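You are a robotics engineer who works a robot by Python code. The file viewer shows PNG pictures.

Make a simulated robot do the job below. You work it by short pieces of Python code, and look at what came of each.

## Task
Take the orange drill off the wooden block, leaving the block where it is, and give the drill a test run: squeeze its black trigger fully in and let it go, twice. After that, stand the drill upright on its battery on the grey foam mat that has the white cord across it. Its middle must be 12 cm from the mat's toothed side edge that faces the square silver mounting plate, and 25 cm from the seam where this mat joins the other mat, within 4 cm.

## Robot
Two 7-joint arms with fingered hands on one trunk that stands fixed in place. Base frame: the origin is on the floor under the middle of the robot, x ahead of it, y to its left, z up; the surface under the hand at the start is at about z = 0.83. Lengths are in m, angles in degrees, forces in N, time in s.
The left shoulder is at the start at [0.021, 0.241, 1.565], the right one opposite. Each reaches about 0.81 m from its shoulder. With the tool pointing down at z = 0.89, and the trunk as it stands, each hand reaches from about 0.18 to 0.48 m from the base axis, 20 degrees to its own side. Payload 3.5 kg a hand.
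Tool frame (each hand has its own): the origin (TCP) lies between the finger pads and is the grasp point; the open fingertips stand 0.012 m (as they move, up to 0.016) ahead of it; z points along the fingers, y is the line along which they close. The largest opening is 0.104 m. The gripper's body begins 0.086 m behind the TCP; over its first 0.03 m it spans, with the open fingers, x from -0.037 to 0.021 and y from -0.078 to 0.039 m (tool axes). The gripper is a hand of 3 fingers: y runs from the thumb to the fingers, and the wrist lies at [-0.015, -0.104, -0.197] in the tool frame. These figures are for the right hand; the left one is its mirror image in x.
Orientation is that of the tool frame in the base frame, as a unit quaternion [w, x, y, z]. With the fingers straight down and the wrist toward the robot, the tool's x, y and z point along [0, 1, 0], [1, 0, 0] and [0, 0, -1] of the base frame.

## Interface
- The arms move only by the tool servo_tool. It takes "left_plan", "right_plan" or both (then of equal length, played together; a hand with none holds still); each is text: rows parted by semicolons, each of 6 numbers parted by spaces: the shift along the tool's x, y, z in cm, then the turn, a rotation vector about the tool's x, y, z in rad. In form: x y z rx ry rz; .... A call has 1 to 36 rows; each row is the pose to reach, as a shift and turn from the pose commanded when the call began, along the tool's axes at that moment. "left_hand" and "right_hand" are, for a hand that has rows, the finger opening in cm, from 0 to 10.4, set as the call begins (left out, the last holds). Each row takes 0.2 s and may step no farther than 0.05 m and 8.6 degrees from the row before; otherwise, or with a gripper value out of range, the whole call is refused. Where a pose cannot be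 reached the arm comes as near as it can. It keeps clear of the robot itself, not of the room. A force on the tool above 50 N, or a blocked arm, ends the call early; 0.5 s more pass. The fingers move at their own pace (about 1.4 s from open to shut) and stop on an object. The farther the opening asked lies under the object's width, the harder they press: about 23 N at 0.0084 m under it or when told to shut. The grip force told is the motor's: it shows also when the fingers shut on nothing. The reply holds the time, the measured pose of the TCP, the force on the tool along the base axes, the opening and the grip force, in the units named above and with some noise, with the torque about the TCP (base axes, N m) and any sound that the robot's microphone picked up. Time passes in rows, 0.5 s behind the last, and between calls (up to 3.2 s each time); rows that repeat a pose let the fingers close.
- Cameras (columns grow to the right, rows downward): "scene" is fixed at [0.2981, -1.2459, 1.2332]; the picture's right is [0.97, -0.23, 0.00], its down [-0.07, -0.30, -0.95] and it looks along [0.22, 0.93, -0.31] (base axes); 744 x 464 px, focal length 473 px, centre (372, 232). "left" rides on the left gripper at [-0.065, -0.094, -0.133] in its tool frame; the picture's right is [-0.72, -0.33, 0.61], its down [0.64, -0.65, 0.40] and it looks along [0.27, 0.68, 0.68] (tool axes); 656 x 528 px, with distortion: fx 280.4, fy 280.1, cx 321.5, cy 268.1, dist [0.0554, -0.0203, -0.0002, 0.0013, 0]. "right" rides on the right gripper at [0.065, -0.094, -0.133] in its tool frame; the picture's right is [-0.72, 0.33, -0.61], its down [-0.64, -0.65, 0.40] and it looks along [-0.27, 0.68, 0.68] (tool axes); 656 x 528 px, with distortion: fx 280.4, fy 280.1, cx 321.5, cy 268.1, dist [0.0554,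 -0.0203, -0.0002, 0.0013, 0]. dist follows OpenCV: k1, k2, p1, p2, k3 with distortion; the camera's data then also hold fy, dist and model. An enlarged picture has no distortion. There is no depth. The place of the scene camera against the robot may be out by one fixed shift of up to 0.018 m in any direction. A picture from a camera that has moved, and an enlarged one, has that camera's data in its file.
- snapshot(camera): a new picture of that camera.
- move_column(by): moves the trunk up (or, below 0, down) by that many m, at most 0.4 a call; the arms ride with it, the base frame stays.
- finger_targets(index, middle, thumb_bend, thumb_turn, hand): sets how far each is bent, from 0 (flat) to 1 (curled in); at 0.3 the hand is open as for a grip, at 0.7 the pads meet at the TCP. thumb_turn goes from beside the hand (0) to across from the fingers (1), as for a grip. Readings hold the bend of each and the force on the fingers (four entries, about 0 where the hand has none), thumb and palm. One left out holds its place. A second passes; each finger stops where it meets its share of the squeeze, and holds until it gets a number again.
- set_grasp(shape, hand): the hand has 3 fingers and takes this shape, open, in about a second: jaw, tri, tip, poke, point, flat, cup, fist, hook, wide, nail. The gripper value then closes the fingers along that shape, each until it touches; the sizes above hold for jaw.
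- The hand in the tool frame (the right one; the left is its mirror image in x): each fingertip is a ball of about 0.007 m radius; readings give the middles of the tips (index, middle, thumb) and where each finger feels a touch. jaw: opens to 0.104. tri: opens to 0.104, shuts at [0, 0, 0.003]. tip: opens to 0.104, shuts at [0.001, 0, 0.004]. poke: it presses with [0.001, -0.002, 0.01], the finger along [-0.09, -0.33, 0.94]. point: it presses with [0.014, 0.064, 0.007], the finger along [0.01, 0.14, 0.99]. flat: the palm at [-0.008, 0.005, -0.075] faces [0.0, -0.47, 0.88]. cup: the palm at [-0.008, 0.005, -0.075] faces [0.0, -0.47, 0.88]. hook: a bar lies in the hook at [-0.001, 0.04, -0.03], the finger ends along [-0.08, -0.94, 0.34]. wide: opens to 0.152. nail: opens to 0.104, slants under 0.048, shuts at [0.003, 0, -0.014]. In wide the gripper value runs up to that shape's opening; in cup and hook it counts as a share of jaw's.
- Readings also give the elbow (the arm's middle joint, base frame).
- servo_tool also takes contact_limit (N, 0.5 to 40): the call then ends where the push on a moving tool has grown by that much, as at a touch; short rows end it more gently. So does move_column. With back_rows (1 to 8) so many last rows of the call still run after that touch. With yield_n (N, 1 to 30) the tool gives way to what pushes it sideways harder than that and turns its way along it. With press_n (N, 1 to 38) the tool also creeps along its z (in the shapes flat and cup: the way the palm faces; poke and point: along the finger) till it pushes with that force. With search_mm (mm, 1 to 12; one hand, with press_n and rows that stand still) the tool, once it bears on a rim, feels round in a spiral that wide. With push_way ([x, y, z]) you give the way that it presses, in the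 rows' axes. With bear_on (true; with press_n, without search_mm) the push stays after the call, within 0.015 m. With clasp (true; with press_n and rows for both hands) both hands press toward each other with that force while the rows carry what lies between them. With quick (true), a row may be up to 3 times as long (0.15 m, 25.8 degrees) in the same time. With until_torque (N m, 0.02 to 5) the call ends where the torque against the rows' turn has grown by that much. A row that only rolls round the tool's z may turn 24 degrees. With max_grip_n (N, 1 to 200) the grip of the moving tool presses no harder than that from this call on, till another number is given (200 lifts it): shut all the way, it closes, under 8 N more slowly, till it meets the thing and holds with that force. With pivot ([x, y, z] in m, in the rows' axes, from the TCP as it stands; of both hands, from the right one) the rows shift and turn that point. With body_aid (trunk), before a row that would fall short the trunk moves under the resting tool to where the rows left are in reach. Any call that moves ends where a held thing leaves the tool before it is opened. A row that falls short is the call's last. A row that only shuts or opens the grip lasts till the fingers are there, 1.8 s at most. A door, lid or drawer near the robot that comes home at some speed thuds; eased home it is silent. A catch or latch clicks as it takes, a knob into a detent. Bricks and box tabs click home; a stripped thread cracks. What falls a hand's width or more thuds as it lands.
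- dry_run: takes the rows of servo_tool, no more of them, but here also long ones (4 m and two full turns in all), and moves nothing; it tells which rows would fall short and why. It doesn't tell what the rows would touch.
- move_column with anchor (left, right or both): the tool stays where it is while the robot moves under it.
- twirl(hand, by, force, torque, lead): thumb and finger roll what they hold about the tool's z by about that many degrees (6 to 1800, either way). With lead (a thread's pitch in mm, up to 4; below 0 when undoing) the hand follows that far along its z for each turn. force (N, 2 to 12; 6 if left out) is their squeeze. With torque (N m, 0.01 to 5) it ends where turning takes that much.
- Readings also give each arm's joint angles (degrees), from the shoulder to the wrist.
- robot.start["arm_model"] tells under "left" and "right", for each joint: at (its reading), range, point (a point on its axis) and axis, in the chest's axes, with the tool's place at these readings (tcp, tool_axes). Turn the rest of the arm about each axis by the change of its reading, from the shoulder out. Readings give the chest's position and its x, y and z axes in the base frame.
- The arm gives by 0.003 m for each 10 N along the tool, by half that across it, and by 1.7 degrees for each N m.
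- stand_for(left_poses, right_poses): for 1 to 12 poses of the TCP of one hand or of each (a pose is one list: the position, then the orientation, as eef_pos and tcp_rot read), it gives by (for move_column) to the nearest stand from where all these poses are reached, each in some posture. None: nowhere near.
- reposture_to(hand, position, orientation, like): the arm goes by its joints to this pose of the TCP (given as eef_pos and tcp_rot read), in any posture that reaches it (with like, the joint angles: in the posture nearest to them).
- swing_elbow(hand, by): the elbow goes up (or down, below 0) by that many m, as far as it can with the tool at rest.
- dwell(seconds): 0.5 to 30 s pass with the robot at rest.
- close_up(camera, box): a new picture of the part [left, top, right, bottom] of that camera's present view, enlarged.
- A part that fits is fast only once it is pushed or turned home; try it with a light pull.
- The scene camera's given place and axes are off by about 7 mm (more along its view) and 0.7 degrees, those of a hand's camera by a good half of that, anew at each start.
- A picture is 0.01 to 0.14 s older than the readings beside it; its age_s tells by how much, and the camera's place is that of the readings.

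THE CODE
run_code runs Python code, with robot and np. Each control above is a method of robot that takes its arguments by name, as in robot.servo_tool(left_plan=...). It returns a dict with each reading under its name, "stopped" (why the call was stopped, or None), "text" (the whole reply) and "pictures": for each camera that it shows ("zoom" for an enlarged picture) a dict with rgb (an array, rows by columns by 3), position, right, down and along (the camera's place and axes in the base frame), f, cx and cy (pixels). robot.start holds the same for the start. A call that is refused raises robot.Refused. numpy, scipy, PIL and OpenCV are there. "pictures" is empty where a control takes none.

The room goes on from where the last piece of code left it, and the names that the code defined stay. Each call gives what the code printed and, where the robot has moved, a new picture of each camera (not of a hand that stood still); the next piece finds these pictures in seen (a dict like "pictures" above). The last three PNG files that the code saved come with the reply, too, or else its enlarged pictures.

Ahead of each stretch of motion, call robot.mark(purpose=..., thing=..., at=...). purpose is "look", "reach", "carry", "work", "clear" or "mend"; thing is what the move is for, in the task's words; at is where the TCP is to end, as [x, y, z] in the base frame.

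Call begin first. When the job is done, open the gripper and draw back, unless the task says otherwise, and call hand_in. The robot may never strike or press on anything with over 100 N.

Request:
begin()

```text
The code runs in /workdir/runs/start0.
t: 0.0
left_eef_pos: [0.34, -0.0658, 1.1881]
left_tcp_rot: [0.0, 0.707, 0.707, 0.0]
left_wrist_force: [0.2, 0.4, -0.3]
left_ft_torque: [-0.01, -0.01, 0.0]
left_width: 0.1035
left_grip_force: 0.1
left_shape: jaw
left_bend: [0.3, 0.3, 0.3, 0.97]
left_finger forces: [0.0, 0.1, 0.1, 0.0, 0.1, 0.0]
left_fingertips: [[-0.0062, 0.0584, 0.0022], [0.011, 0.0588, 0.0035], [0.0003, -0.0591, 0.0021]]
left_joint angles: [18.4, -5.5, -61.1, 103.4, -19.2, -98.3, 56.6]
left_elbow: [0.1289, 0.1852, 1.2873]
right_eef_pos: [0.3814, -0.4261, 1.1694]
right_tcp_rot: [0.0, 0.707, 0.707, 0.0]
right_wrist_force: [0.3, -0.2, 0.2]
right_ft_torque: [0.03, -0.01, -0.02]
right_width: 0.1036
right_grip_force: 0.1
right_shape: jaw
right_bend: [0.3, 0.3, 0.3, 0.97]
right_finger forces: [0.0, 0.1, 0.0, 0.0, 0.0, 0.0]
right_fingertips: [[0.0055, 0.0583, 0.0028], [-0.0105, 0.0588, 0.0038], [0.0003, -0.0588, 0.0021]]
right_joint angles: [-13.9, 68.6, -9.3, 110.1, 41.5, -43.0, 33.3]
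right_elbow: [0.0196, -0.5199, 1.4468]
trunk travel left (down, up): [-0.659, 0.095]
chest position: [0.0009, -0.0003, 1.5659]
chest axes: [[1.0, -0.0002, -0.0019], [0.0002, 1.0, 0.0], [0.0019, 0.0, 1.0]]
at 0 s; pictures: scene, right, left
```

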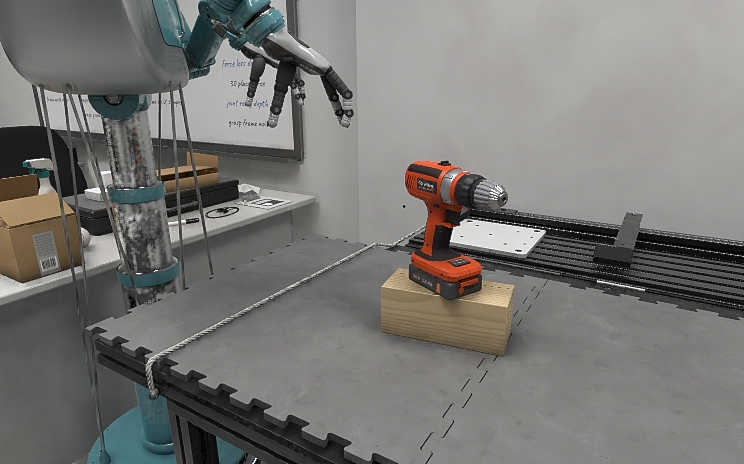

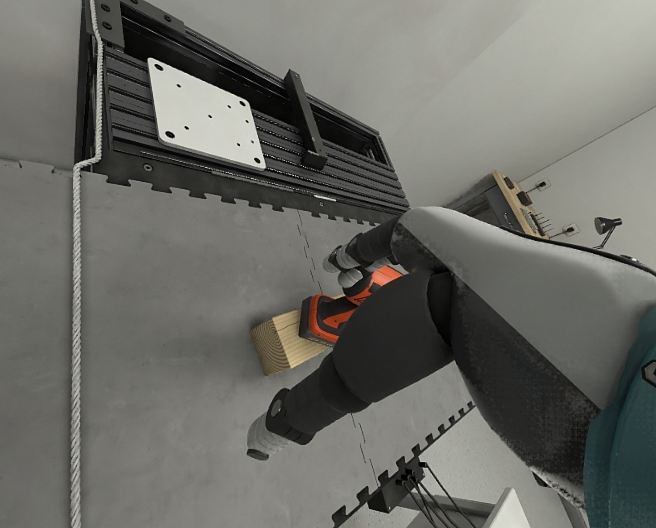

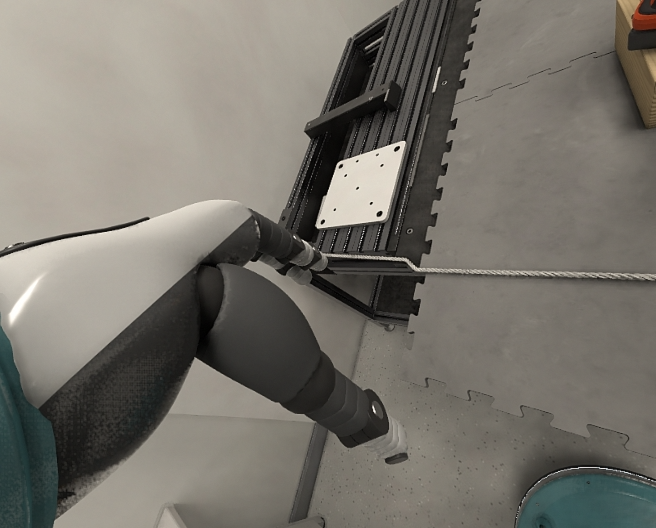

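```python
import numpy as np, json
from PIL import Image
st=robot.start
print(st.keys())
for k,v in st['pictures'].items():
    print(k,{a:(b if a!='rgb' else b.shape) for a,b in v.items()})
print(json.dumps(st['arm_model'],default=lambda o:np.array(o).tolist()))
z=robot.close_up(camera='scene',box=[370,145,530,365])
print(z['text'])
print({a:(b if a!='rgb' else b.shape) for a,b in z['pictures']['zoom'].items()})
z1=z['pictures']['zoom']
z2=robot.close_up(camera='scene',box=[395,150,519,270])['pictures']['zoom']
```

```text
dict_keys(['stopped', 'text', 't', 'left_eef_pos', 'left_tcp_rot', 'left_wrist_force', 'left_ft_torque', 'left_width', 'left_grip_force', 'left_shape', 'left_bend', 'left_finger forces', 'left_fingertips', 'left_joint angles', 'left_elbow', 'right_eef_pos', 'right_tcp_rot', 'right_wrist_force', 'right_ft_torque', 'right_width', 'right_grip_force', 'right_shape', 'right_bend', 'right_finger forces', 'right_fingertips', 'right_joint angles', 'right_elbow', 'trunk travel left (down, up)', 'chest position', 'chest axes', 'pictures', 'arm_model'])
scene {'position': array([ 0.2981, -1.2459,  1.2332]), 'right': array([ 0.973 , -0.2307,  0.    ]), 'down': array([-0.0714, -0.301 , -0.9509]), 'along': array([ 0.2194,  0.9253, -0.3094]), 'f': 473.2, 'cx': 372.0, 'cy': 232.0, 'age_s': 0.109, 'rgb': (464, 744, 3)}
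right {'position': array([ 0.2868, -0.3596,  1.302 ]), 'right': array([ 0.3264, -0.7189,  0.6136]), 'down': array([-0.6531, -0.6409, -0.4034]), 'along': array([ 0.6834, -0.269 , -0.6787]), 'f': 280.4, 'cx': 321.5, 'cy': 268.1, 'fy': 280.1, 'dist': array([ 0.0554, -0.0203, -0.0002,  0.0013,  0.    ]), 'model': 'radial', 'age_s': 0.016, 'rgb': (528, 656, 3)}
left {'position': array([ 0.2451, -0.1311,  1.3216]), 'right': array([-0.3276, -0.719 , -0.6129]), 'down': array([-0.6515,  0.6417, -0.4045]), 'along': array([ 0.6842,  0.2667, -0.6788]), 'f': 280.4, 'cx': 321.5, 'cy': 268.1, 'fy': 280.1, 'dist': array([ 0.0554, -0.0203, -0.0002,  0.0013,  0.    ]), 'model': 'radial', 'age_s': 0.042, 'rgb': (528, 656, 3)}
{"left": {"at": [18.36, -5.46, -61.12, 103.39, -19.17, -98.26, 56.56], "range": [[-66.0, 170.0], [-23.0, 147.0], [-147.0, 147.0], [2.0, 144.0], [-164.0, 164.0], [-115.0, 115.0], [-172.0, 172.0]], "point": [[0.02, 0.1735, 0.0], [0.02, 0.2405, 0.0], [0.0484, 0.2319, -0.0855], [0.127, 0.1868, -0.2783], [0.1696, 0.1047, -0.2637], [0.2354, -0.0516, -0.1797], [0.2686, -0.0516, -0.2235]], "axis": [[0.0, -1.0, 0.0], [0.9491, 0.0, 0.3149], [-0.3135, 0.0951, 0.9448], [-0.8455, -0.4808, -0.2322], [-0.3478, 0.8259, -0.4437], [-0.6656, -0.5508, -0.5036], [-0.6034, 0.0002, 0.7974]], "slides": [false, false, false, false, false, false, false], "tcp": [0.3403, -0.0668, -0.3767], "tool_axes": [[0.0004, 1.0, 0.0], [1.0, -0.0004, 0.002], [0.002, 0.0, -1.0]]}, "right": {"at": [-13.94, 68.59, -9.32, 110.06, 41.47, -43.01, 33.27], "range": [[-66.0, 170.0], [-23.0, 147.0], [-147.0, 147.0], [2.0, 144.0], [-164.0, 164.0], [-115.0, 115.0], [-172.0, 172.0]], "point": [[0.02, -0.1735, 0.0], [0.02, -0.2405, 0.0], [0.012, -0.3248, -0.0321], [0.0199, -0.5196, -0.1179], [0.1064, -0.5108, -0.1525], [0.276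, -0.4398, -0.1978], [0.3092, -0.4398, -0.2417]], "axis": [[0.0, -1.0, 0.0], [-0.9705, 0.0, 0.241], [-0.0879, -0.931, -0.3542], [0.3786, -0.3602, 0.8526], [0.8956, 0.3749, -0.2393], [0.4383, -0.8356, 0.3313], [0.6032, 0.0002, -0.7976]], "slides": [false, false, false, false, false, false, false], "tcp": [0.3808, -0.4247, -0.3949], "tool_axes": [[-0.0009, 1.0, -0.0004], [1.0, 0.0009, 0.0018], [0.0018, -0.0004, -1.0]]}}
2.11 times; it has an f, cx and cy of its own
{'position': array([ 0.2981, -1.2459,  1.2332]), 'right': array([ 0.973 , -0.2307,  0.    ]), 'down': array([-0.0714, -0.301 , -0.9509]), 'along': array([ 0.2194,  0.9253, -0.3094]), 'f': 998.0, 'cx': 207.5, 'cy': 183.5, 'age_s': 0.109, 'rgb': (464, 744, 3)}
at 0 s; pictures: 002_zoom.png, 003_zoom.png
```

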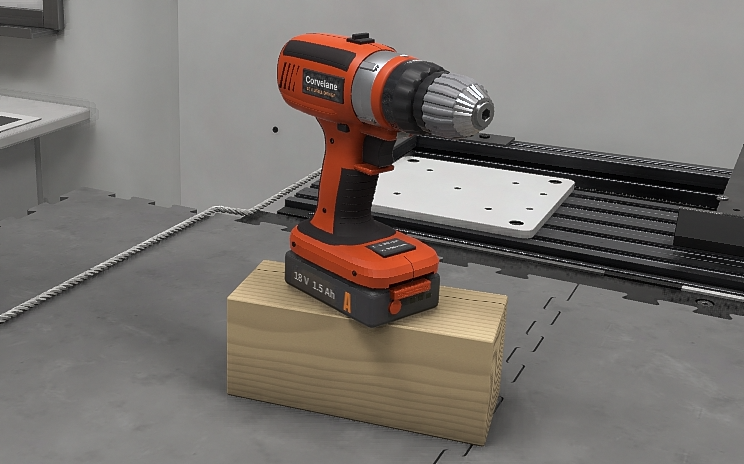

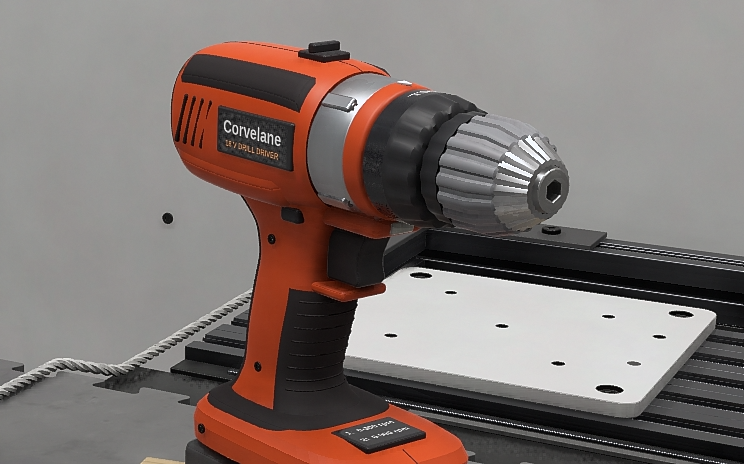

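```python
zr=robot.close_up(camera='right',box=[230,230,430,390])['pictures']['zoom']
zl=robot.close_up(camera='left',box=[490,0,656,140])['pictures']['zoom']
zs=robot.close_up(camera='scene',box=[270,190,670,400])['pictures']['zoom']
for z in (zr,zl,zs): print({a:(b if a!='rgb' else b.shape) for a,b in z.items()})
```

```text
{'position': array([ 0.2868, -0.3596,  1.302 ]), 'right': array([ 0.3264, -0.7189,  0.6136]), 'down': array([-0.6531, -0.6409, -0.4034]), 'along': array([ 0.6834, -0.269 , -0.6787]), 'f': 927.1, 'cx': 300.7, 'cy': 126.8, 'age_s': 0.016, 'rgb': (527, 656, 3)}
{'position': array([ 0.2451, -0.1311,  1.3216]), 'right': array([-0.3276, -0.719 , -0.6129]), 'down': array([-0.6515,  0.6417, -0.4045]), 'along': array([ 0.6842,  0.2667, -0.6788]), 'f': 1070.2, 'cx': -598.0, 'cy': 997.2, 'age_s': 0.042, 'rgb': (527, 656, 3)}
{'position': array([ 0.2981, -1.2459,  1.2332]), 'right': array([ 0.973 , -0.2307,  0.    ]), 'down': array([-0.0714, -0.301 , -0.9509]), 'along': array([ 0.2194,  0.9253, -0.3094]), 'f': 880.1, 'cx': 189.7, 'cy': 114.8, 'age_s': 0.109, 'rgb': (464, 744, 3)}
at 0 s; pictures: 004_zoom.png, 005_zoom.png, 006_zoom.png
```

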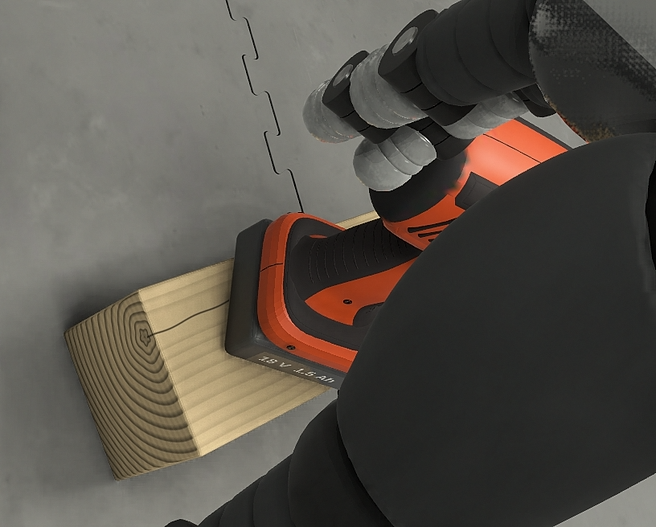

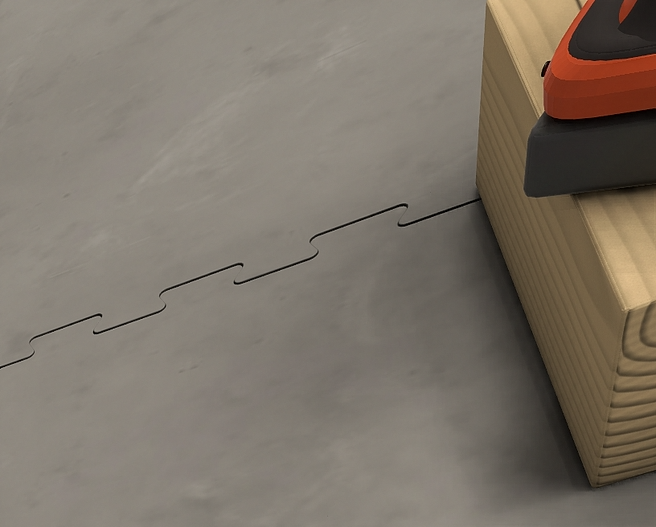

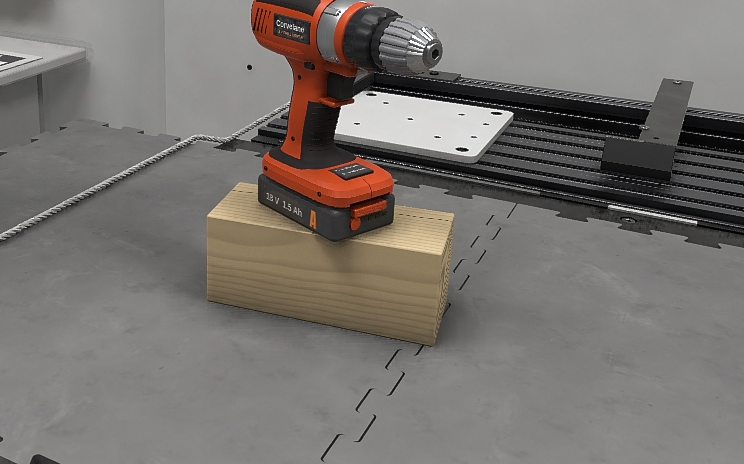

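```python
import cv2
from scipy.spatial.transform import Rotation as Rot
def camR(c):
    R=np.array([c['right'],c['down'],c['along']],float).T
    u,s,vt=np.linalg.svd(R); return u@vt
def ray(c,u,v):
    fx=c['f']; fy=c.get('fy',fx)
    if 'dist' in c and c['dist'] is not None:
        K=np.array([[fx,0,c['cx']],[0,fy,c['cy']],[0,0,1.]])
        p=cv2.undistortPointsIter(np.array([[[u,v]]],float),K,np.array(c['dist'],float),None,None,(3,100,1e-9))[0,0]
    else: p=[(u-c['cx'])/fx,(v-c['cy'])/fy]
    d=camR(c)@np.array([p[0],p[1],1.]); return np.array(c['position'],float),d/np.linalg.norm(d)
def proj(c,P):
    P=np.atleast_2d(P); q=(P-np.array(c['position']))@camR(c)
    x=q[:,0]/q[:,2]; y=q[:,1]/q[:,2]
    if 'dist' in c and c['dist'] is not None:
        k1,k2,p1,p2,k3=c['dist']; r2=x*x+y*y; f=1+k1*r2+k2*r2**2+k3*r2**3
        x,y=x*f+2*p1*x*y+p2*(r2+2*x*x), y*f+p1*(r2+2*y*y)+2*p2*x*y
    uv=np.stack([c['f']*x+c['cx'],c.get('fy',c['f'])*y+c['cy']],1)
    uv[q[:,2]<=0]=-1e4
    return uv
def onz(c,u,v,z):
    o,d=ray(c,u,v); return o+d*(z-o[2])/d[2]
def tri(*obs):
    A=np.zeros((3,3));b=np.zeros(3);rs=[]
    for c,u,v in obs:
        o,d=ray(c,u,v); M=np.eye(3)-np.outer(d,d);A+=M;b+=M@o;rs.append((o,M))
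    p=np.linalg.solve(A,b); return p,[round(float(np.linalg.norm(M@(p-o))),4) for o,M in rs]
def ortho(c,z,x0,x1,y0,y1,res=0.001,grid=0.05):
    xs=np.arange(x1,x0,-res); ys=np.arange(y1,y0,-res)
    X,Y=np.meshgrid(xs,ys,indexing='ij')
    P=np.stack([X.ravel(),Y.ravel(),np.full(X.size,z)],1)
    uv=proj(c,P).astype(np.float32)
    im=cv2.remap(c['rgb'],uv[:,0].reshape(X.shape),uv[:,1].reshape(X.shape),cv2.INTER_CUBIC)
    im=np.ascontiguousarray(im)
    if grid:
        for x in np.arange(np.ceil(x0/0.1)*0.1,x1,0.1):
            r=int(round((x1-x)/res)); cv2.line(im,(0,r),(im.shape[1],r),(0,200,255),1); cv2.putText(im,'%.1f'%x,(2,r-2),0,0.4,(255,255,0),1)
        for y in np.arange(np.ceil(y0/0.1)*0.1,y1,0.1):
            cc=int(round((y1-y)/res)); cv2.line(im,(cc,0),(cc,im.shape[0]),(0,200,255),1); cv2.putText(im,'%.1f'%y,(cc+2,12),0,0.4,(255,255,0),1)
    return im
P0=st['pictures']
for k in ('scene','right','left'):
    Image.fromarray(ortho(P0[k],0.83,0.1,0.9,-0.8,0.2)).save(f'o_{k}.png')
```

```text
at 0 s; pictures: o_scene.png, o_right.png, o_left.png
```

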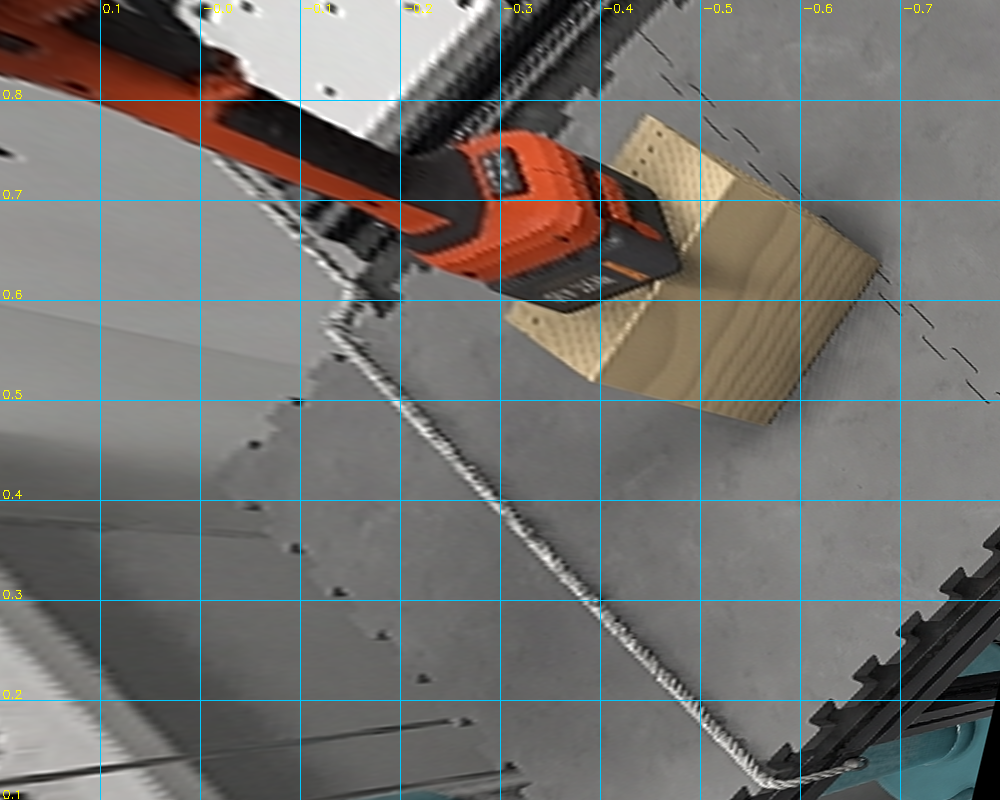

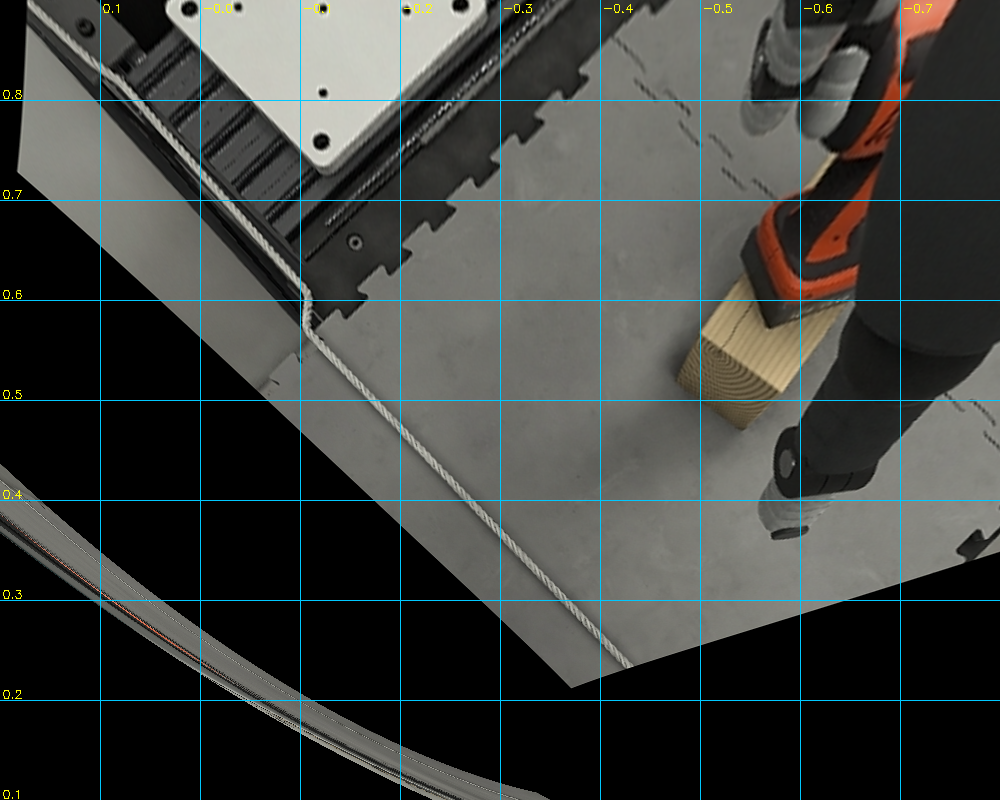

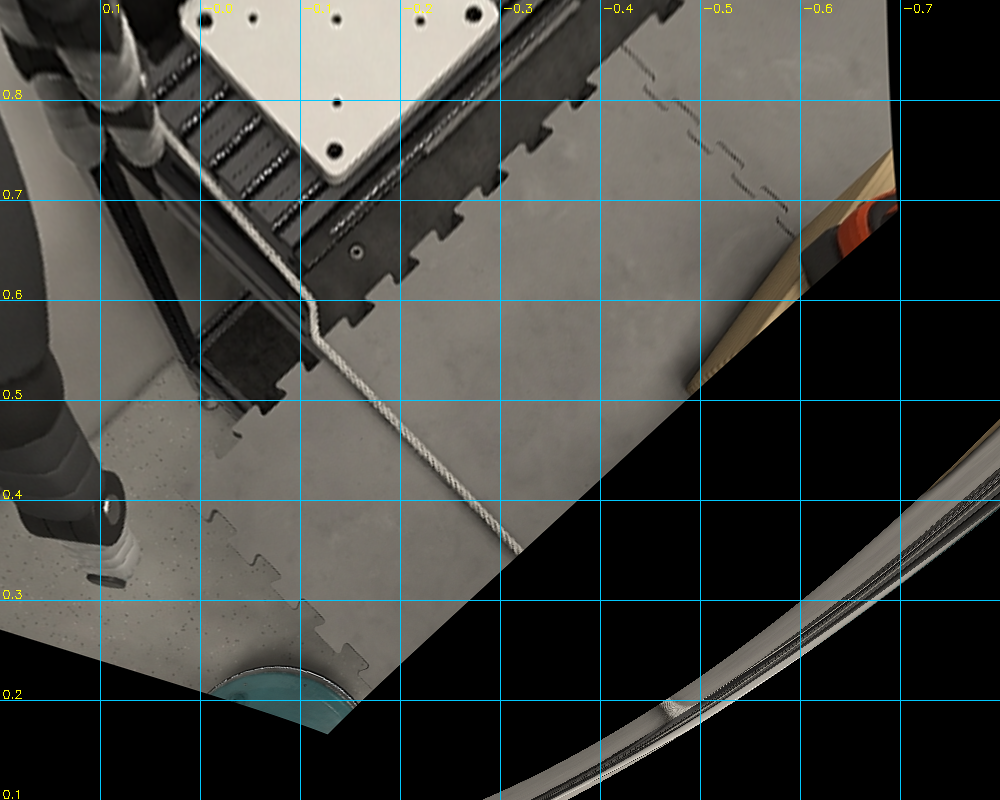

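```python
Z={}
def zoom(name,cam,box):
    z=robot.close_up(camera=cam,box=box)['pictures']['zoom']; Z[name]=z; return z
zoom('s_plate','scene',[430,200,570,290])
zoom('r_plate','right',[90,40,340,240])
zoom('l_plate','left',[290,70,520,255])
```

```text
at 0 s; pictures: 007_zoom.png, 008_zoom.png, 009_zoom.png
```

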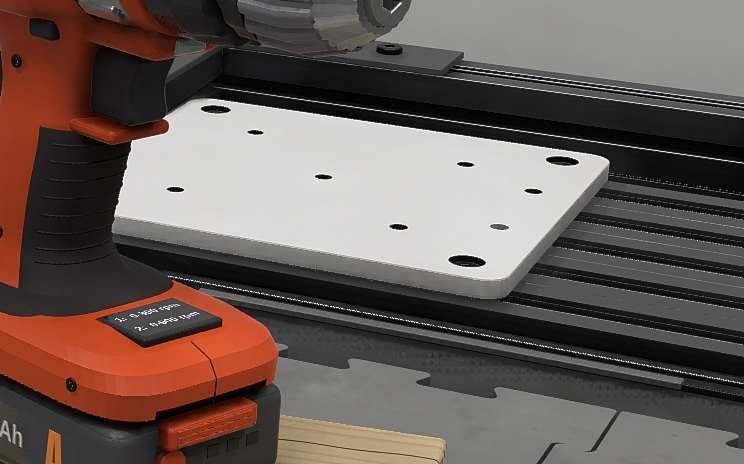

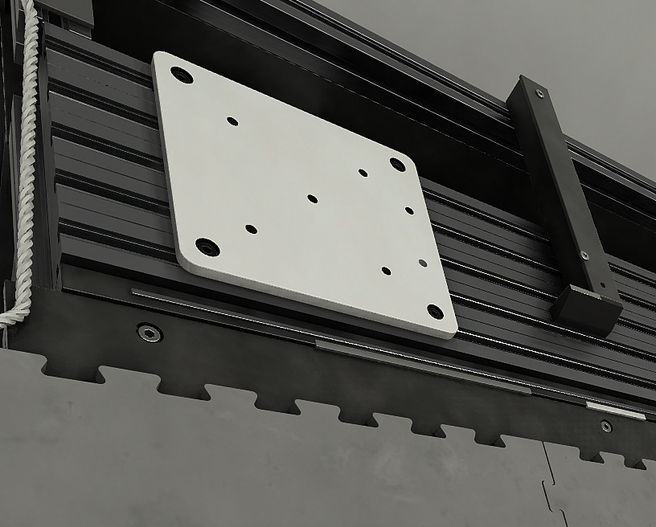

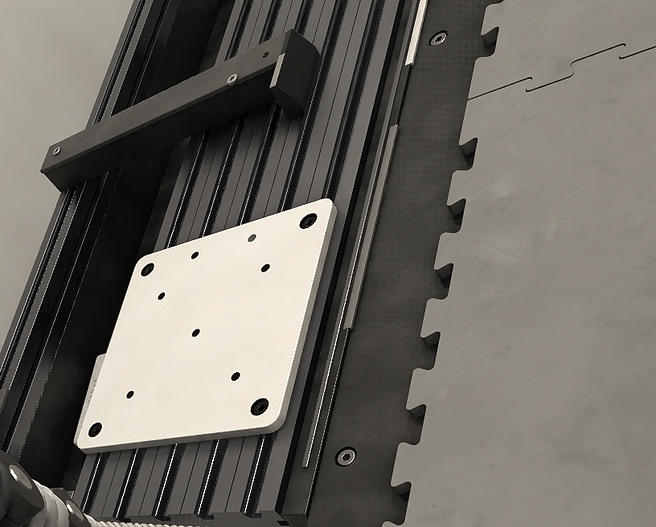

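```python
zoom('s_block','scene',[370,255,550,367])
zoom('s_batt','scene',[385,235,509,312])
zoom('s_handle','scene',[390,185,514,262])
```

```text
at 0 s; pictures: 010_zoom.png, 011_zoom.png, 012_zoom.png
```

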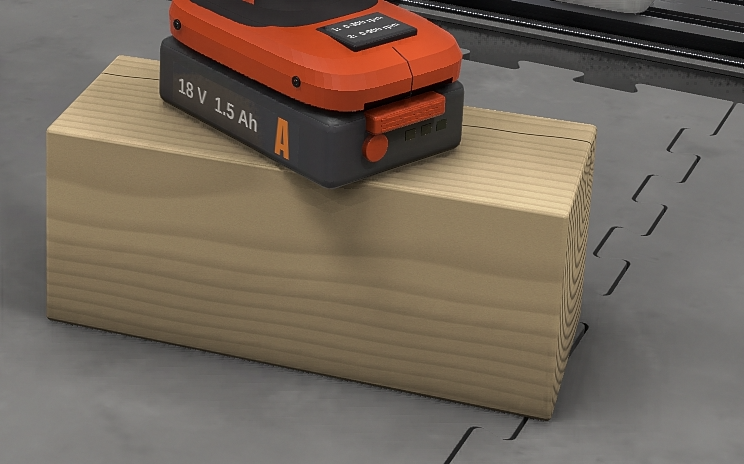

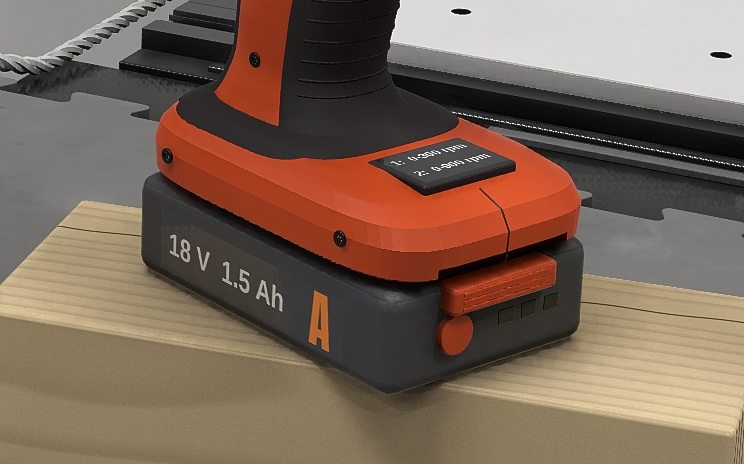

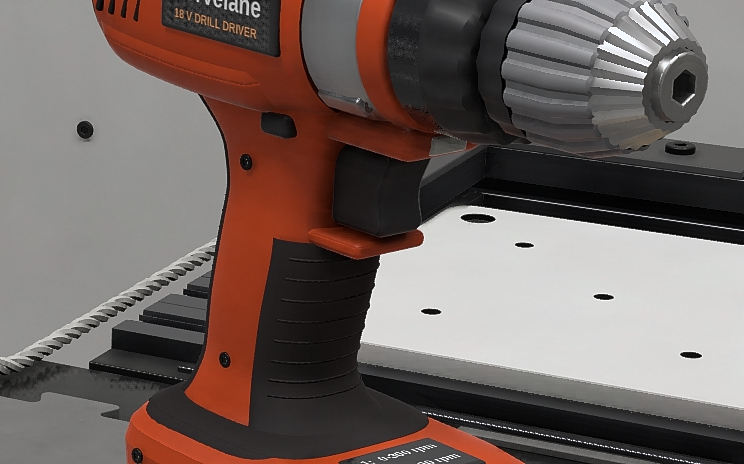

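```python
from scipy.optimize import least_squares
Z['r_drill']=zr; Z['l_drill']=zl; Z['s_d1']=z1; Z['s_d2']=z2; Z['s_mat']=zs
camof=lambda n:{'s':'scene','r':'right','l':'left'}[n[0]]
obs={
 'h1':[('s_plate',215,109),('r_plate',181.5,75),('l_plate',96,430)],
 'h2':[('s_plate',562,161),('r_plate',397.5,164.5),('l_plate',147.5,269.5)],
 'h3':[('s_plate',467,261),('r_plate',435,311.5),('l_plate',308,221)],
 'h4':[('r_plate',207.5,247.5),('l_plate',259.5,407)],
 'c':[('s_plate',323.5,177),('r_plate',312.5,198.5),('l_plate',196,332.5)],
 'a1':[('s_plate',255.5,132),('r_plate',232.5,121.5),('l_plate',130,394.5)],
 'a2':[('s_plate',465.5,164.5),('r_plate',362.5,172.5),('l_plate',161.5,296)],
 'a3':[('s_plate',398.5,227),('r_plate',386.5,271),('l_plate',265.5,268)],
 'a4':[('s_plate',175,189),('r_plate',251.5,229.5),('l_plate',235,376.5)],
 'sc1':[('r_plate',149.5,333),('l_plate',345.5,457)],
 'sc2':[('r_plate',606,427),('l_plate',438,38.5)],
 'seam0':[('s_plate',619,411),('r_plate',542,441),('l_plate',467,99.5)],
 'bt_near':[('s_block',47,131),('r_drill',199,457)],
 'bb_near':[('s_block',48,319),('r_drill',117,480)],
 'bt_far':[('s_block',118,56),('r_drill',139,290),('l_drill',627,309)],
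 'bb_far':[('r_drill',65,334),('l_drill',594,487)],
 'crack':[('s_block',101,73),('r_drill',149,337)],
 'screw_h':[('s_batt',255,60),('r_drill',347,301)],
 'screw_b':[('s_batt',167,156),('r_drill',290.5,347.5)],
}
cams=['scene','right','left']
def adj(c,d):
    c=dict(c); R=Rot.from_rotvec(d[3:]).as_matrix()@camR(c)
    c['position']=np.array(c['position'])+d[:3]; c['right'],c['down'],c['along']=R.T; return c
names=list(obs)
X0=np.array([tri(*[(Z[n],u,v) for n,u,v in obs[k]])[0] for k in names])
for k in names: print(k,*tri(*[(Z[n],u,v) for n,u,v in obs[k]]))
def res(x):
    D={c:x[6*i:6*i+6] for i,c in enumerate(cams)}; X=x[18:].reshape(-1,3); r=[]
    for k,p in zip(names,X):
        for n,u,v in obs[k]:
            r+=list((proj(adj(Z[n],D[camof(n)]),p)[0]-[u,v])/1.5)
    r+=list(D['scene'][:3]/0.011)+list(D['scene'][3:]/np.radians(0.5))
    for c in ('right','left'): r+=list(D[c][:3]/0.003)+list(D[c][3:]/np.radians(0.35))
    zz=[X[names.index(k)][2] for k in ('seam0','bb_near','bb_far')]
    r+=[(zz[0]-zz[1])/0.001,(zz[1]-zz[2])/0.001]
    zz=[X[names.index(k)][2] for k in ('h1','h2','h3','h4','c','a1','a2','a3','a4')]
    r+=list((np.array(zz)-np.mean(zz))/0.001)
    return np.array(r)
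sol=least_squares(res,np.r_[np.zeros(18),X0.ravel()])
DC={c:sol.x[6*i:6*i+6] for i,c in enumerate(cams)}
for c in cams: print(c,DC[c][:3].round(4),np.degrees(DC[c][3:]).round(2))
PT=dict(zip(names,sol.x[18:].reshape(-1,3)))
for k in names: print(k,PT[k].round(4))
print(sol.cost, np.abs(sol.fun).max())
```

```text
h1 [0.88860862 0.00146289 0.82775852] [0.0036, 0.008, 0.0077]
h2 [ 1.02567863 -0.13800283  0.82890872] [0.0039, 0.0079, 0.008]
h3 [ 0.89394973 -0.26860371  0.82949587] [0.0047, 0.0078, 0.0082]
h4 [ 0.73139871 -0.13415942  0.85138607] [0.004, 0.004]
c [ 0.88955316 -0.13144096  0.82871994] [0.0039, 0.0078, 0.0078]
a1 [ 0.89118286 -0.04668768  0.82801265] [0.0036, 0.0075, 0.0073]
a2 [ 0.97276248 -0.13032022  0.82867236] [0.004, 0.008, 0.008]
a3 [ 0.88743931 -0.21515551  0.8291607 ] [0.0043, 0.0076, 0.008]
a4 [ 0.80560854 -0.13134152  0.82858146] [0.0039, 0.0071, 0.0072]
sc1 [ 0.65421702 -0.1559991   0.82864497] [0.0042, 0.0042]
sc2 [ 0.9416449  -0.45633918  0.8361508 ] [0.0031, 0.0031]
seam0 [ 0.87683363 -0.42225472  0.81905463] [0.0052, 0.008, 0.0086]
bt_near [ 0.47670293 -0.54840973  0.90205379] [0.0031, 0.0031]
bb_near [ 0.47783207 -0.54858487  0.81688791] [0.0028, 0.0028]
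bt_far [ 0.52221214 -0.4852126   0.90571323] [0.0054, 0.007, 0.0088]
bb_far [ 0.50486506 -0.4720587   0.84856355] [0.0042, 0.0042]
crack [ 0.51309135 -0.49686128  0.90176089] [0.0042, 0.0042]
screw_h [ 0.55351854 -0.55492527  0.97142055] [0.0025, 0.0025]
screw_b [ 0.5303994  -0.550207    0.94364103] [0.0026, 0.0026]
scene [-0.0077  0.0047 -0.0019] [0.37 0.11 0.05]
right [-0.002  -0.0022  0.0014] [-0.26  0.08  0.04]
left [ 0.0025  0.0018 -0.0013] [ 0.24 -0.38  0.21]
h1 [8.788e-01 2.000e-04 8.359e-01]
h2 [ 1.0161 -0.1367  0.836 ]
h3 [ 0.8863 -0.266   0.836 ]
h4 [ 0.7494 -0.1288  0.8359]
c [ 0.8807 -0.1306  0.8359]
a1 [ 0.8815 -0.0473  0.8359]
a2 [ 0.9635 -0.1293  0.8359]
a3 [ 0.8793 -0.2132  0.8359]
a4 [ 0.7972 -0.1309  0.836 ]
sc1 [ 0.6698 -0.1515  0.8118]
sc2 [ 0.982  -0.4662  0.8109]
seam0 [ 0.8702 -0.4182  0.825 ]
bt_near [ 0.4685 -0.5491  0.9092]
bb_near [ 0.4694 -0.5497  0.8253]
bt_far [ 0.5183 -0.4814  0.9104]
bb_far [ 0.5193 -0.4824  0.8252]
crack [ 0.5043 -0.4981  0.9094]
screw_h [ 0.5444 -0.5547  0.9776]
screw_b [ 0.5215 -0.5504  0.9502]
9.703485326198615 1.6048847823416281
at 0 s; pictures: none, as the robot has not moved
```

```python
np.set_printoptions(precision=4,suppress=True,linewidth=160)
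A={n:adj(z,DC[camof(n)]) for n,z in Z.items()}
A0={k:adj(P0[k],DC[k]) for k in cams}
zb=0.9097
for n,u,v in [('s_batt',146,266),('s_batt',160,276),('s_batt',375,388),('s_batt',392,393),('s_batt',410,389),('s_batt',570,336),('s_batt',579,328),('r_drill',226,350),('r_drill',245,360),('r_drill',338,389),('l_drill',530,196),('l_drill',655,186),('s_block',567,217),('s_block',596,125)]:
    print(n,u,v,onz(A[n],u,v,zb))
print(onz(A['s_batt'],340,239,0.9502))
Image.fromarray(ortho(A0['right'],0.825,0.3,0.95,-0.8,0.0)).save('o_right.png')
Image.fromarray(ortho(A0['left'],0.825,0.3,0.95,-0.8,0.0)).save('o_left.png')
Image.fromarray(ortho(A0['scene'],0.825,0.3,0.95,-0.8,0.0)).save('o_scene.png')
```

```text
s_batt 146 266 [ 0.5222 -0.5319  0.9097]
s_batt 160 276 [ 0.5238 -0.5395  0.9097]
s_batt 375 388 [ 0.5555 -0.6211  0.9097]
s_batt 392 393 [ 0.5586 -0.6248  0.9097]
s_batt 410 389 [ 0.564  -0.6237  0.9097]
s_batt 570 336 [ 0.6182 -0.6037  0.9097]
s_batt 579 328 [ 0.6228 -0.5996  0.9097]
r_drill 226 350 [ 0.5231 -0.5379  0.9097]
r_drill 245 360 [ 0.5254 -0.5501  0.9097]
r_drill 338 389 [ 0.5473 -0.6095  0.9097]
l_drill 530 196 [ 0.5844 -0.5173  0.9097]
l_drill 655 186 [ 0.5514 -0.5268  0.9097]
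s_block 567 217 [ 0.6317 -0.667   0.9097]
s_block 596 125 [ 0.6828 -0.5964  0.9097]
[ 0.546  -0.6164  0.9502]
at 0 s; pictures: o_right.png, o_left.png, o_scene.png
```

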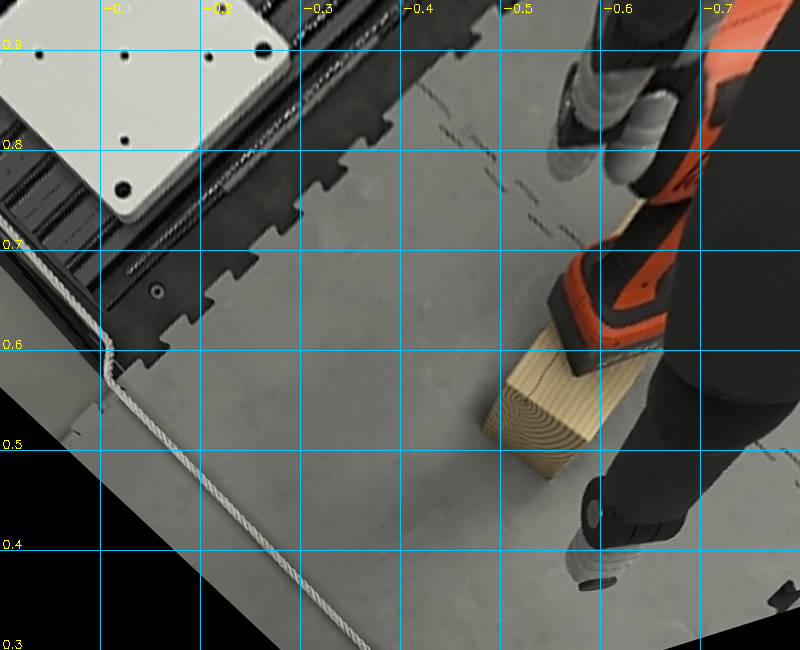

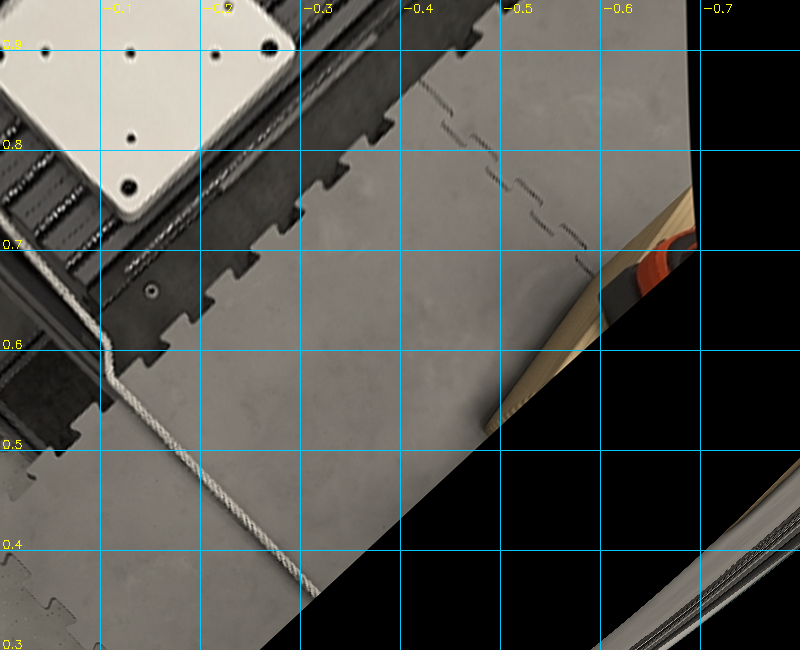

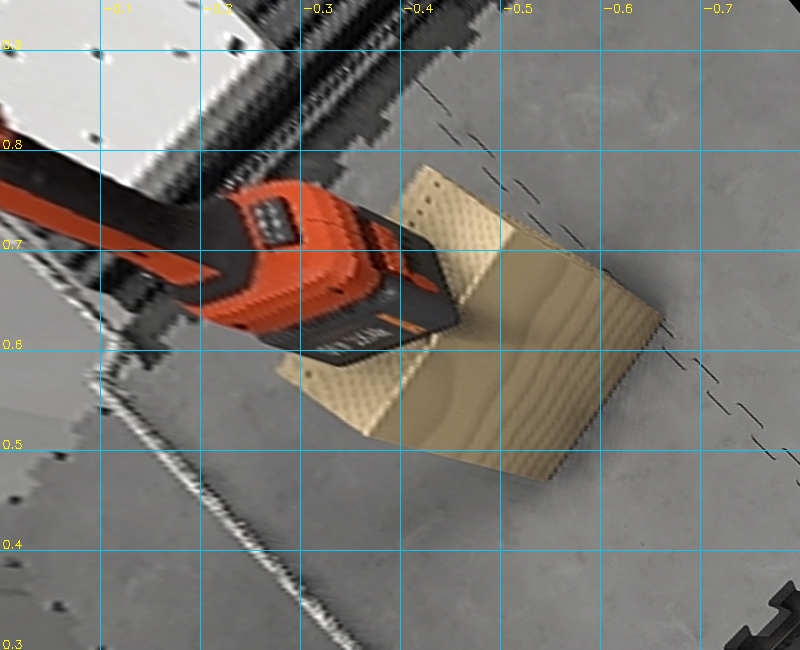

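```python
yaw=np.radians(-69.3)
Fd=np.array([np.cos(yaw),np.sin(yaw),0]); Ld=np.array([-np.sin(yaw),np.cos(yaw),0]); Ud=np.array([0,0,1.])
RD=np.stack([Fd,Ld,Ud],1); OD=np.array([0.572,-0.568,zb])
toD=lambda p:(np.array(p)-OD)@RD
frD=lambda p:OD+RD@np.array(p)
def onL(c,u,v,l):
    o,d=ray(c,u,v); t=(l-(o-OD)@Ld)/(d@Ld); return toD(o+t*d)
for k in ('screw_h','screw_b'): print(k,toD(PT[k]))
print('batt seam',onL(A['s_batt'],505,260,0),onL(A['s_batt'],481,189,0))
print('chuck tip',onL(A['s_handle'],684,86,0))
print('switch top',onL(A['s_d2'],324,45,0))
for l in (-0.006,-0.008,-0.010):
  print(l,'trig near side', [onL(A['s_handle'],u,v,l) for u,v in [(338,152),(335,222),(392,160),(378,195),(380,236)]])
  print(l,'trig far side', [onL(A['s_handle'],u,v,-l) for u,v in [(430,160),(419,195),(421,225)]])
print('ledge',onL(A['s_handle'],309,235,-0.012),onL(A['s_handle'],358,252,-0.012),onL(A['s_handle'],423,236,0.012))
print('upper screw',onL(A['s_handle'],246,162,-0.016),'fwd/rev',onL(A['s_handle'],277,124,-0.02))
print('rear seam',onL(A['r_drill'],262,268,0),onL(A['r_drill'],282,264,0))
def sideview(c,l,f0=-0.11,f1=0.15,u0=-0.01,u1=0.24,res=0.0003):
    fs=np.arange(f0,f1,res); us=np.arange(u1,u0,-res)
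    U,F=np.meshgrid(us,fs,indexing='ij')
    P=OD+np.outer(F.ravel(),Fd)+np.outer(U.ravel(),Ud)+l*Ld
    uv=proj(c,P).astype(np.float32)
    im=np.ascontiguousarray(cv2.remap(c['rgb'],uv[:,0].reshape(U.shape),uv[:,1].reshape(U.shape),cv2.INTER_CUBIC))
    for x in np.arange(np.ceil(f0/0.02)*0.02,f1,0.02):
        cc=int(round((x-f0)/res)); cv2.line(im,(cc,0),(cc,im.shape[0]),(0,200,255),1); cv2.putText(im,'%d'%round(x*1000),(cc+2,12),0,0.4,(255,255,0),1)
    for u in np.arange(np.ceil(u0/0.02)*0.02,u1,0.02):
        r=int(round((u1-u)/res)); cv2.line(im,(0,r),(im.shape[1],r),(0,200,255),1); cv2.putText(im,'%d'%round(u*1000),(2,r-2),0,0.4,(255,255,0),1)
    return im
Image.fromarray(sideview(A['s_d1'],0.0)).save('side0.png')
Image.fromarray(sideview(A['s_d1'],-0.015)).save('side1.png')
```

```text
screw_h [-0.0222 -0.0212  0.0679]
screw_b [-0.0344 -0.041   0.0405]
batt seam [ 0.0536 -0.      0.0308] [ 0.0436 -0.      0.0472]
chuck tip [ 0.1084 -0.      0.1673]
switch top [-0.0132 -0.      0.2025]
-0.006 trig near side [array([ 0.002 , -0.006 ,  0.1291]), array([ 0.0021, -0.006 ,  0.1102]), array([ 0.022 , -0.006 ,  0.1314]), array([ 0.0176, -0.006 ,  0.1211]), array([ 0.0191, -0.006 ,  0.1105])]
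-0.006 trig far side [array([0.0235, 0.006 , 0.1299]), array([0.0202, 0.006 , 0.1198]), array([0.0215, 0.006 , 0.112 ])]
-0.008 trig near side [array([ 0.0042, -0.008 ,  0.1299]), array([ 0.0043, -0.008 ,  0.111 ]), array([ 0.0241, -0.008 ,  0.1322]), array([ 0.0197, -0.008 ,  0.122 ]), array([ 0.0212, -0.008 ,  0.1114])]
-0.008 trig far side [array([0.0215, 0.008 , 0.1292]), array([0.0182, 0.008 , 0.119 ]), array([0.0195, 0.008 , 0.1112])]
-0.01 trig near side [array([ 0.0063, -0.01  ,  0.1307]), array([ 0.0064, -0.01  ,  0.1119]), array([ 0.0261, -0.01  ,  0.133 ]), array([ 0.0217, -0.01  ,  0.1228]), array([ 0.0232, -0.01  ,  0.1122])]
-0.01 trig far side [array([0.0195, 0.01  , 0.1284]), array([0.0162, 0.01  , 0.1182]), array([0.0175, 0.01  , 0.1104])]
ledge [-0.0011 -0.012   0.1068] [ 0.0176 -0.012   0.1069] [0.0165 0.012  0.1068]
upper screw [-0.0224 -0.016   0.1225] fwd/rev [-0.0063 -0.02    0.1369]
rear seam [-0.0482 -0.      0.0308] [-0.0438  0.      0.042 ]
at 0 s; pictures: side0.png, side1.png
```

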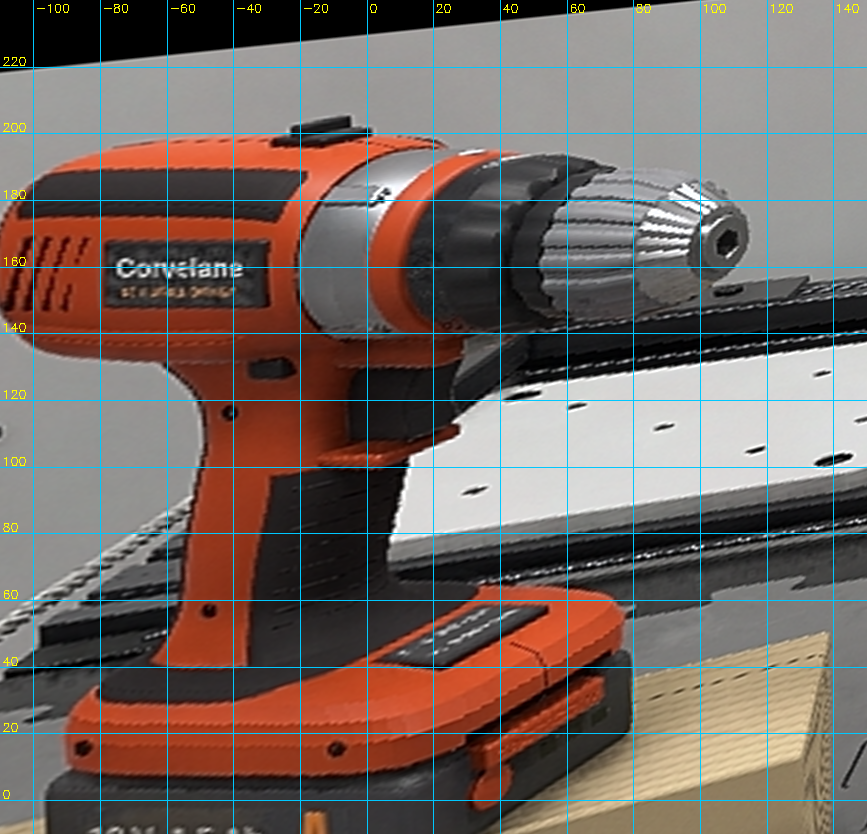

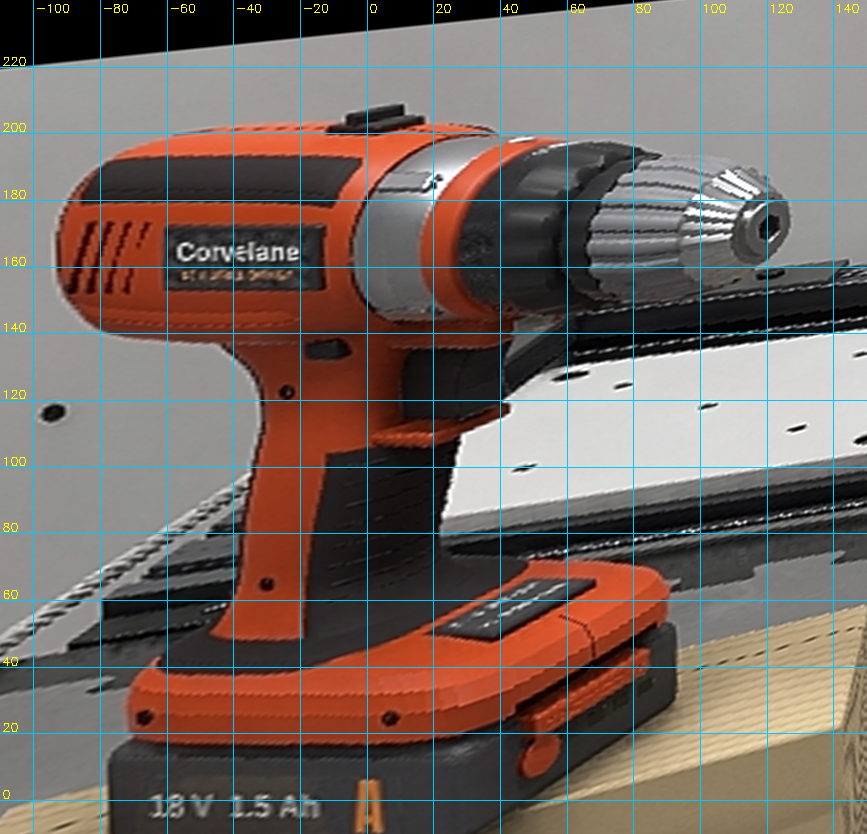

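```python
zoom('s_hand','scene',[215,0,385,135])
zoom('s_hand2','scene',[255,35,379,135])
zoom('s_arm','scene',[100,0,400,187])
print(st['text'])
```

```text
t: 0.0
left_eef_pos: [0.34, -0.0658, 1.1881]
left_tcp_rot: [0.0, 0.707, 0.707, 0.0]
left_wrist_force: [0.2, 0.4, -0.3]
left_ft_torque: [-0.01, -0.01, 0.0]
left_width: 0.1035
left_grip_force: 0.1
left_shape: jaw
left_bend: [0.3, 0.3, 0.3, 0.97]
left_finger forces: [0.0, 0.1, 0.1, 0.0, 0.1, 0.0]
left_fingertips: [[-0.0062, 0.0584, 0.0022], [0.011, 0.0588, 0.0035], [0.0003, -0.0591, 0.0021]]
left_joint angles: [18.4, -5.5, -61.1, 103.4, -19.2, -98.3, 56.6]
left_elbow: [0.1289, 0.1852, 1.2873]
right_eef_pos: [0.3814, -0.4261, 1.1694]
right_tcp_rot: [0.0, 0.707, 0.707, 0.0]
right_wrist_force: [0.3, -0.2, 0.2]
right_ft_torque: [0.03, -0.01, -0.02]
right_width: 0.1036
right_grip_force: 0.1
right_shape: jaw
right_bend: [0.3, 0.3, 0.3, 0.97]
right_finger forces: [0.0, 0.1, 0.0, 0.0, 0.0, 0.0]
right_fingertips: [[0.0055, 0.0583, 0.0028], [-0.0105, 0.0588, 0.0038], [0.0003, -0.0588, 0.0021]]
right_joint angles: [-13.9, 68.6, -9.3, 110.1, 41.5, -43.0, 33.3]
right_elbow: [0.0196, -0.5199, 1.4468]
trunk travel left (down, up): [-0.659, 0.095]
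chest position: [0.0009, -0.0003, 1.5659]
chest axes: [[1.0, -0.0002, -0.0019], [0.0002, 1.0, 0.0], [0.0019, 0.0, 1.0]]
at 0 s; pictures: 013_zoom.png, 014_zoom.png, 015_zoom.png
```

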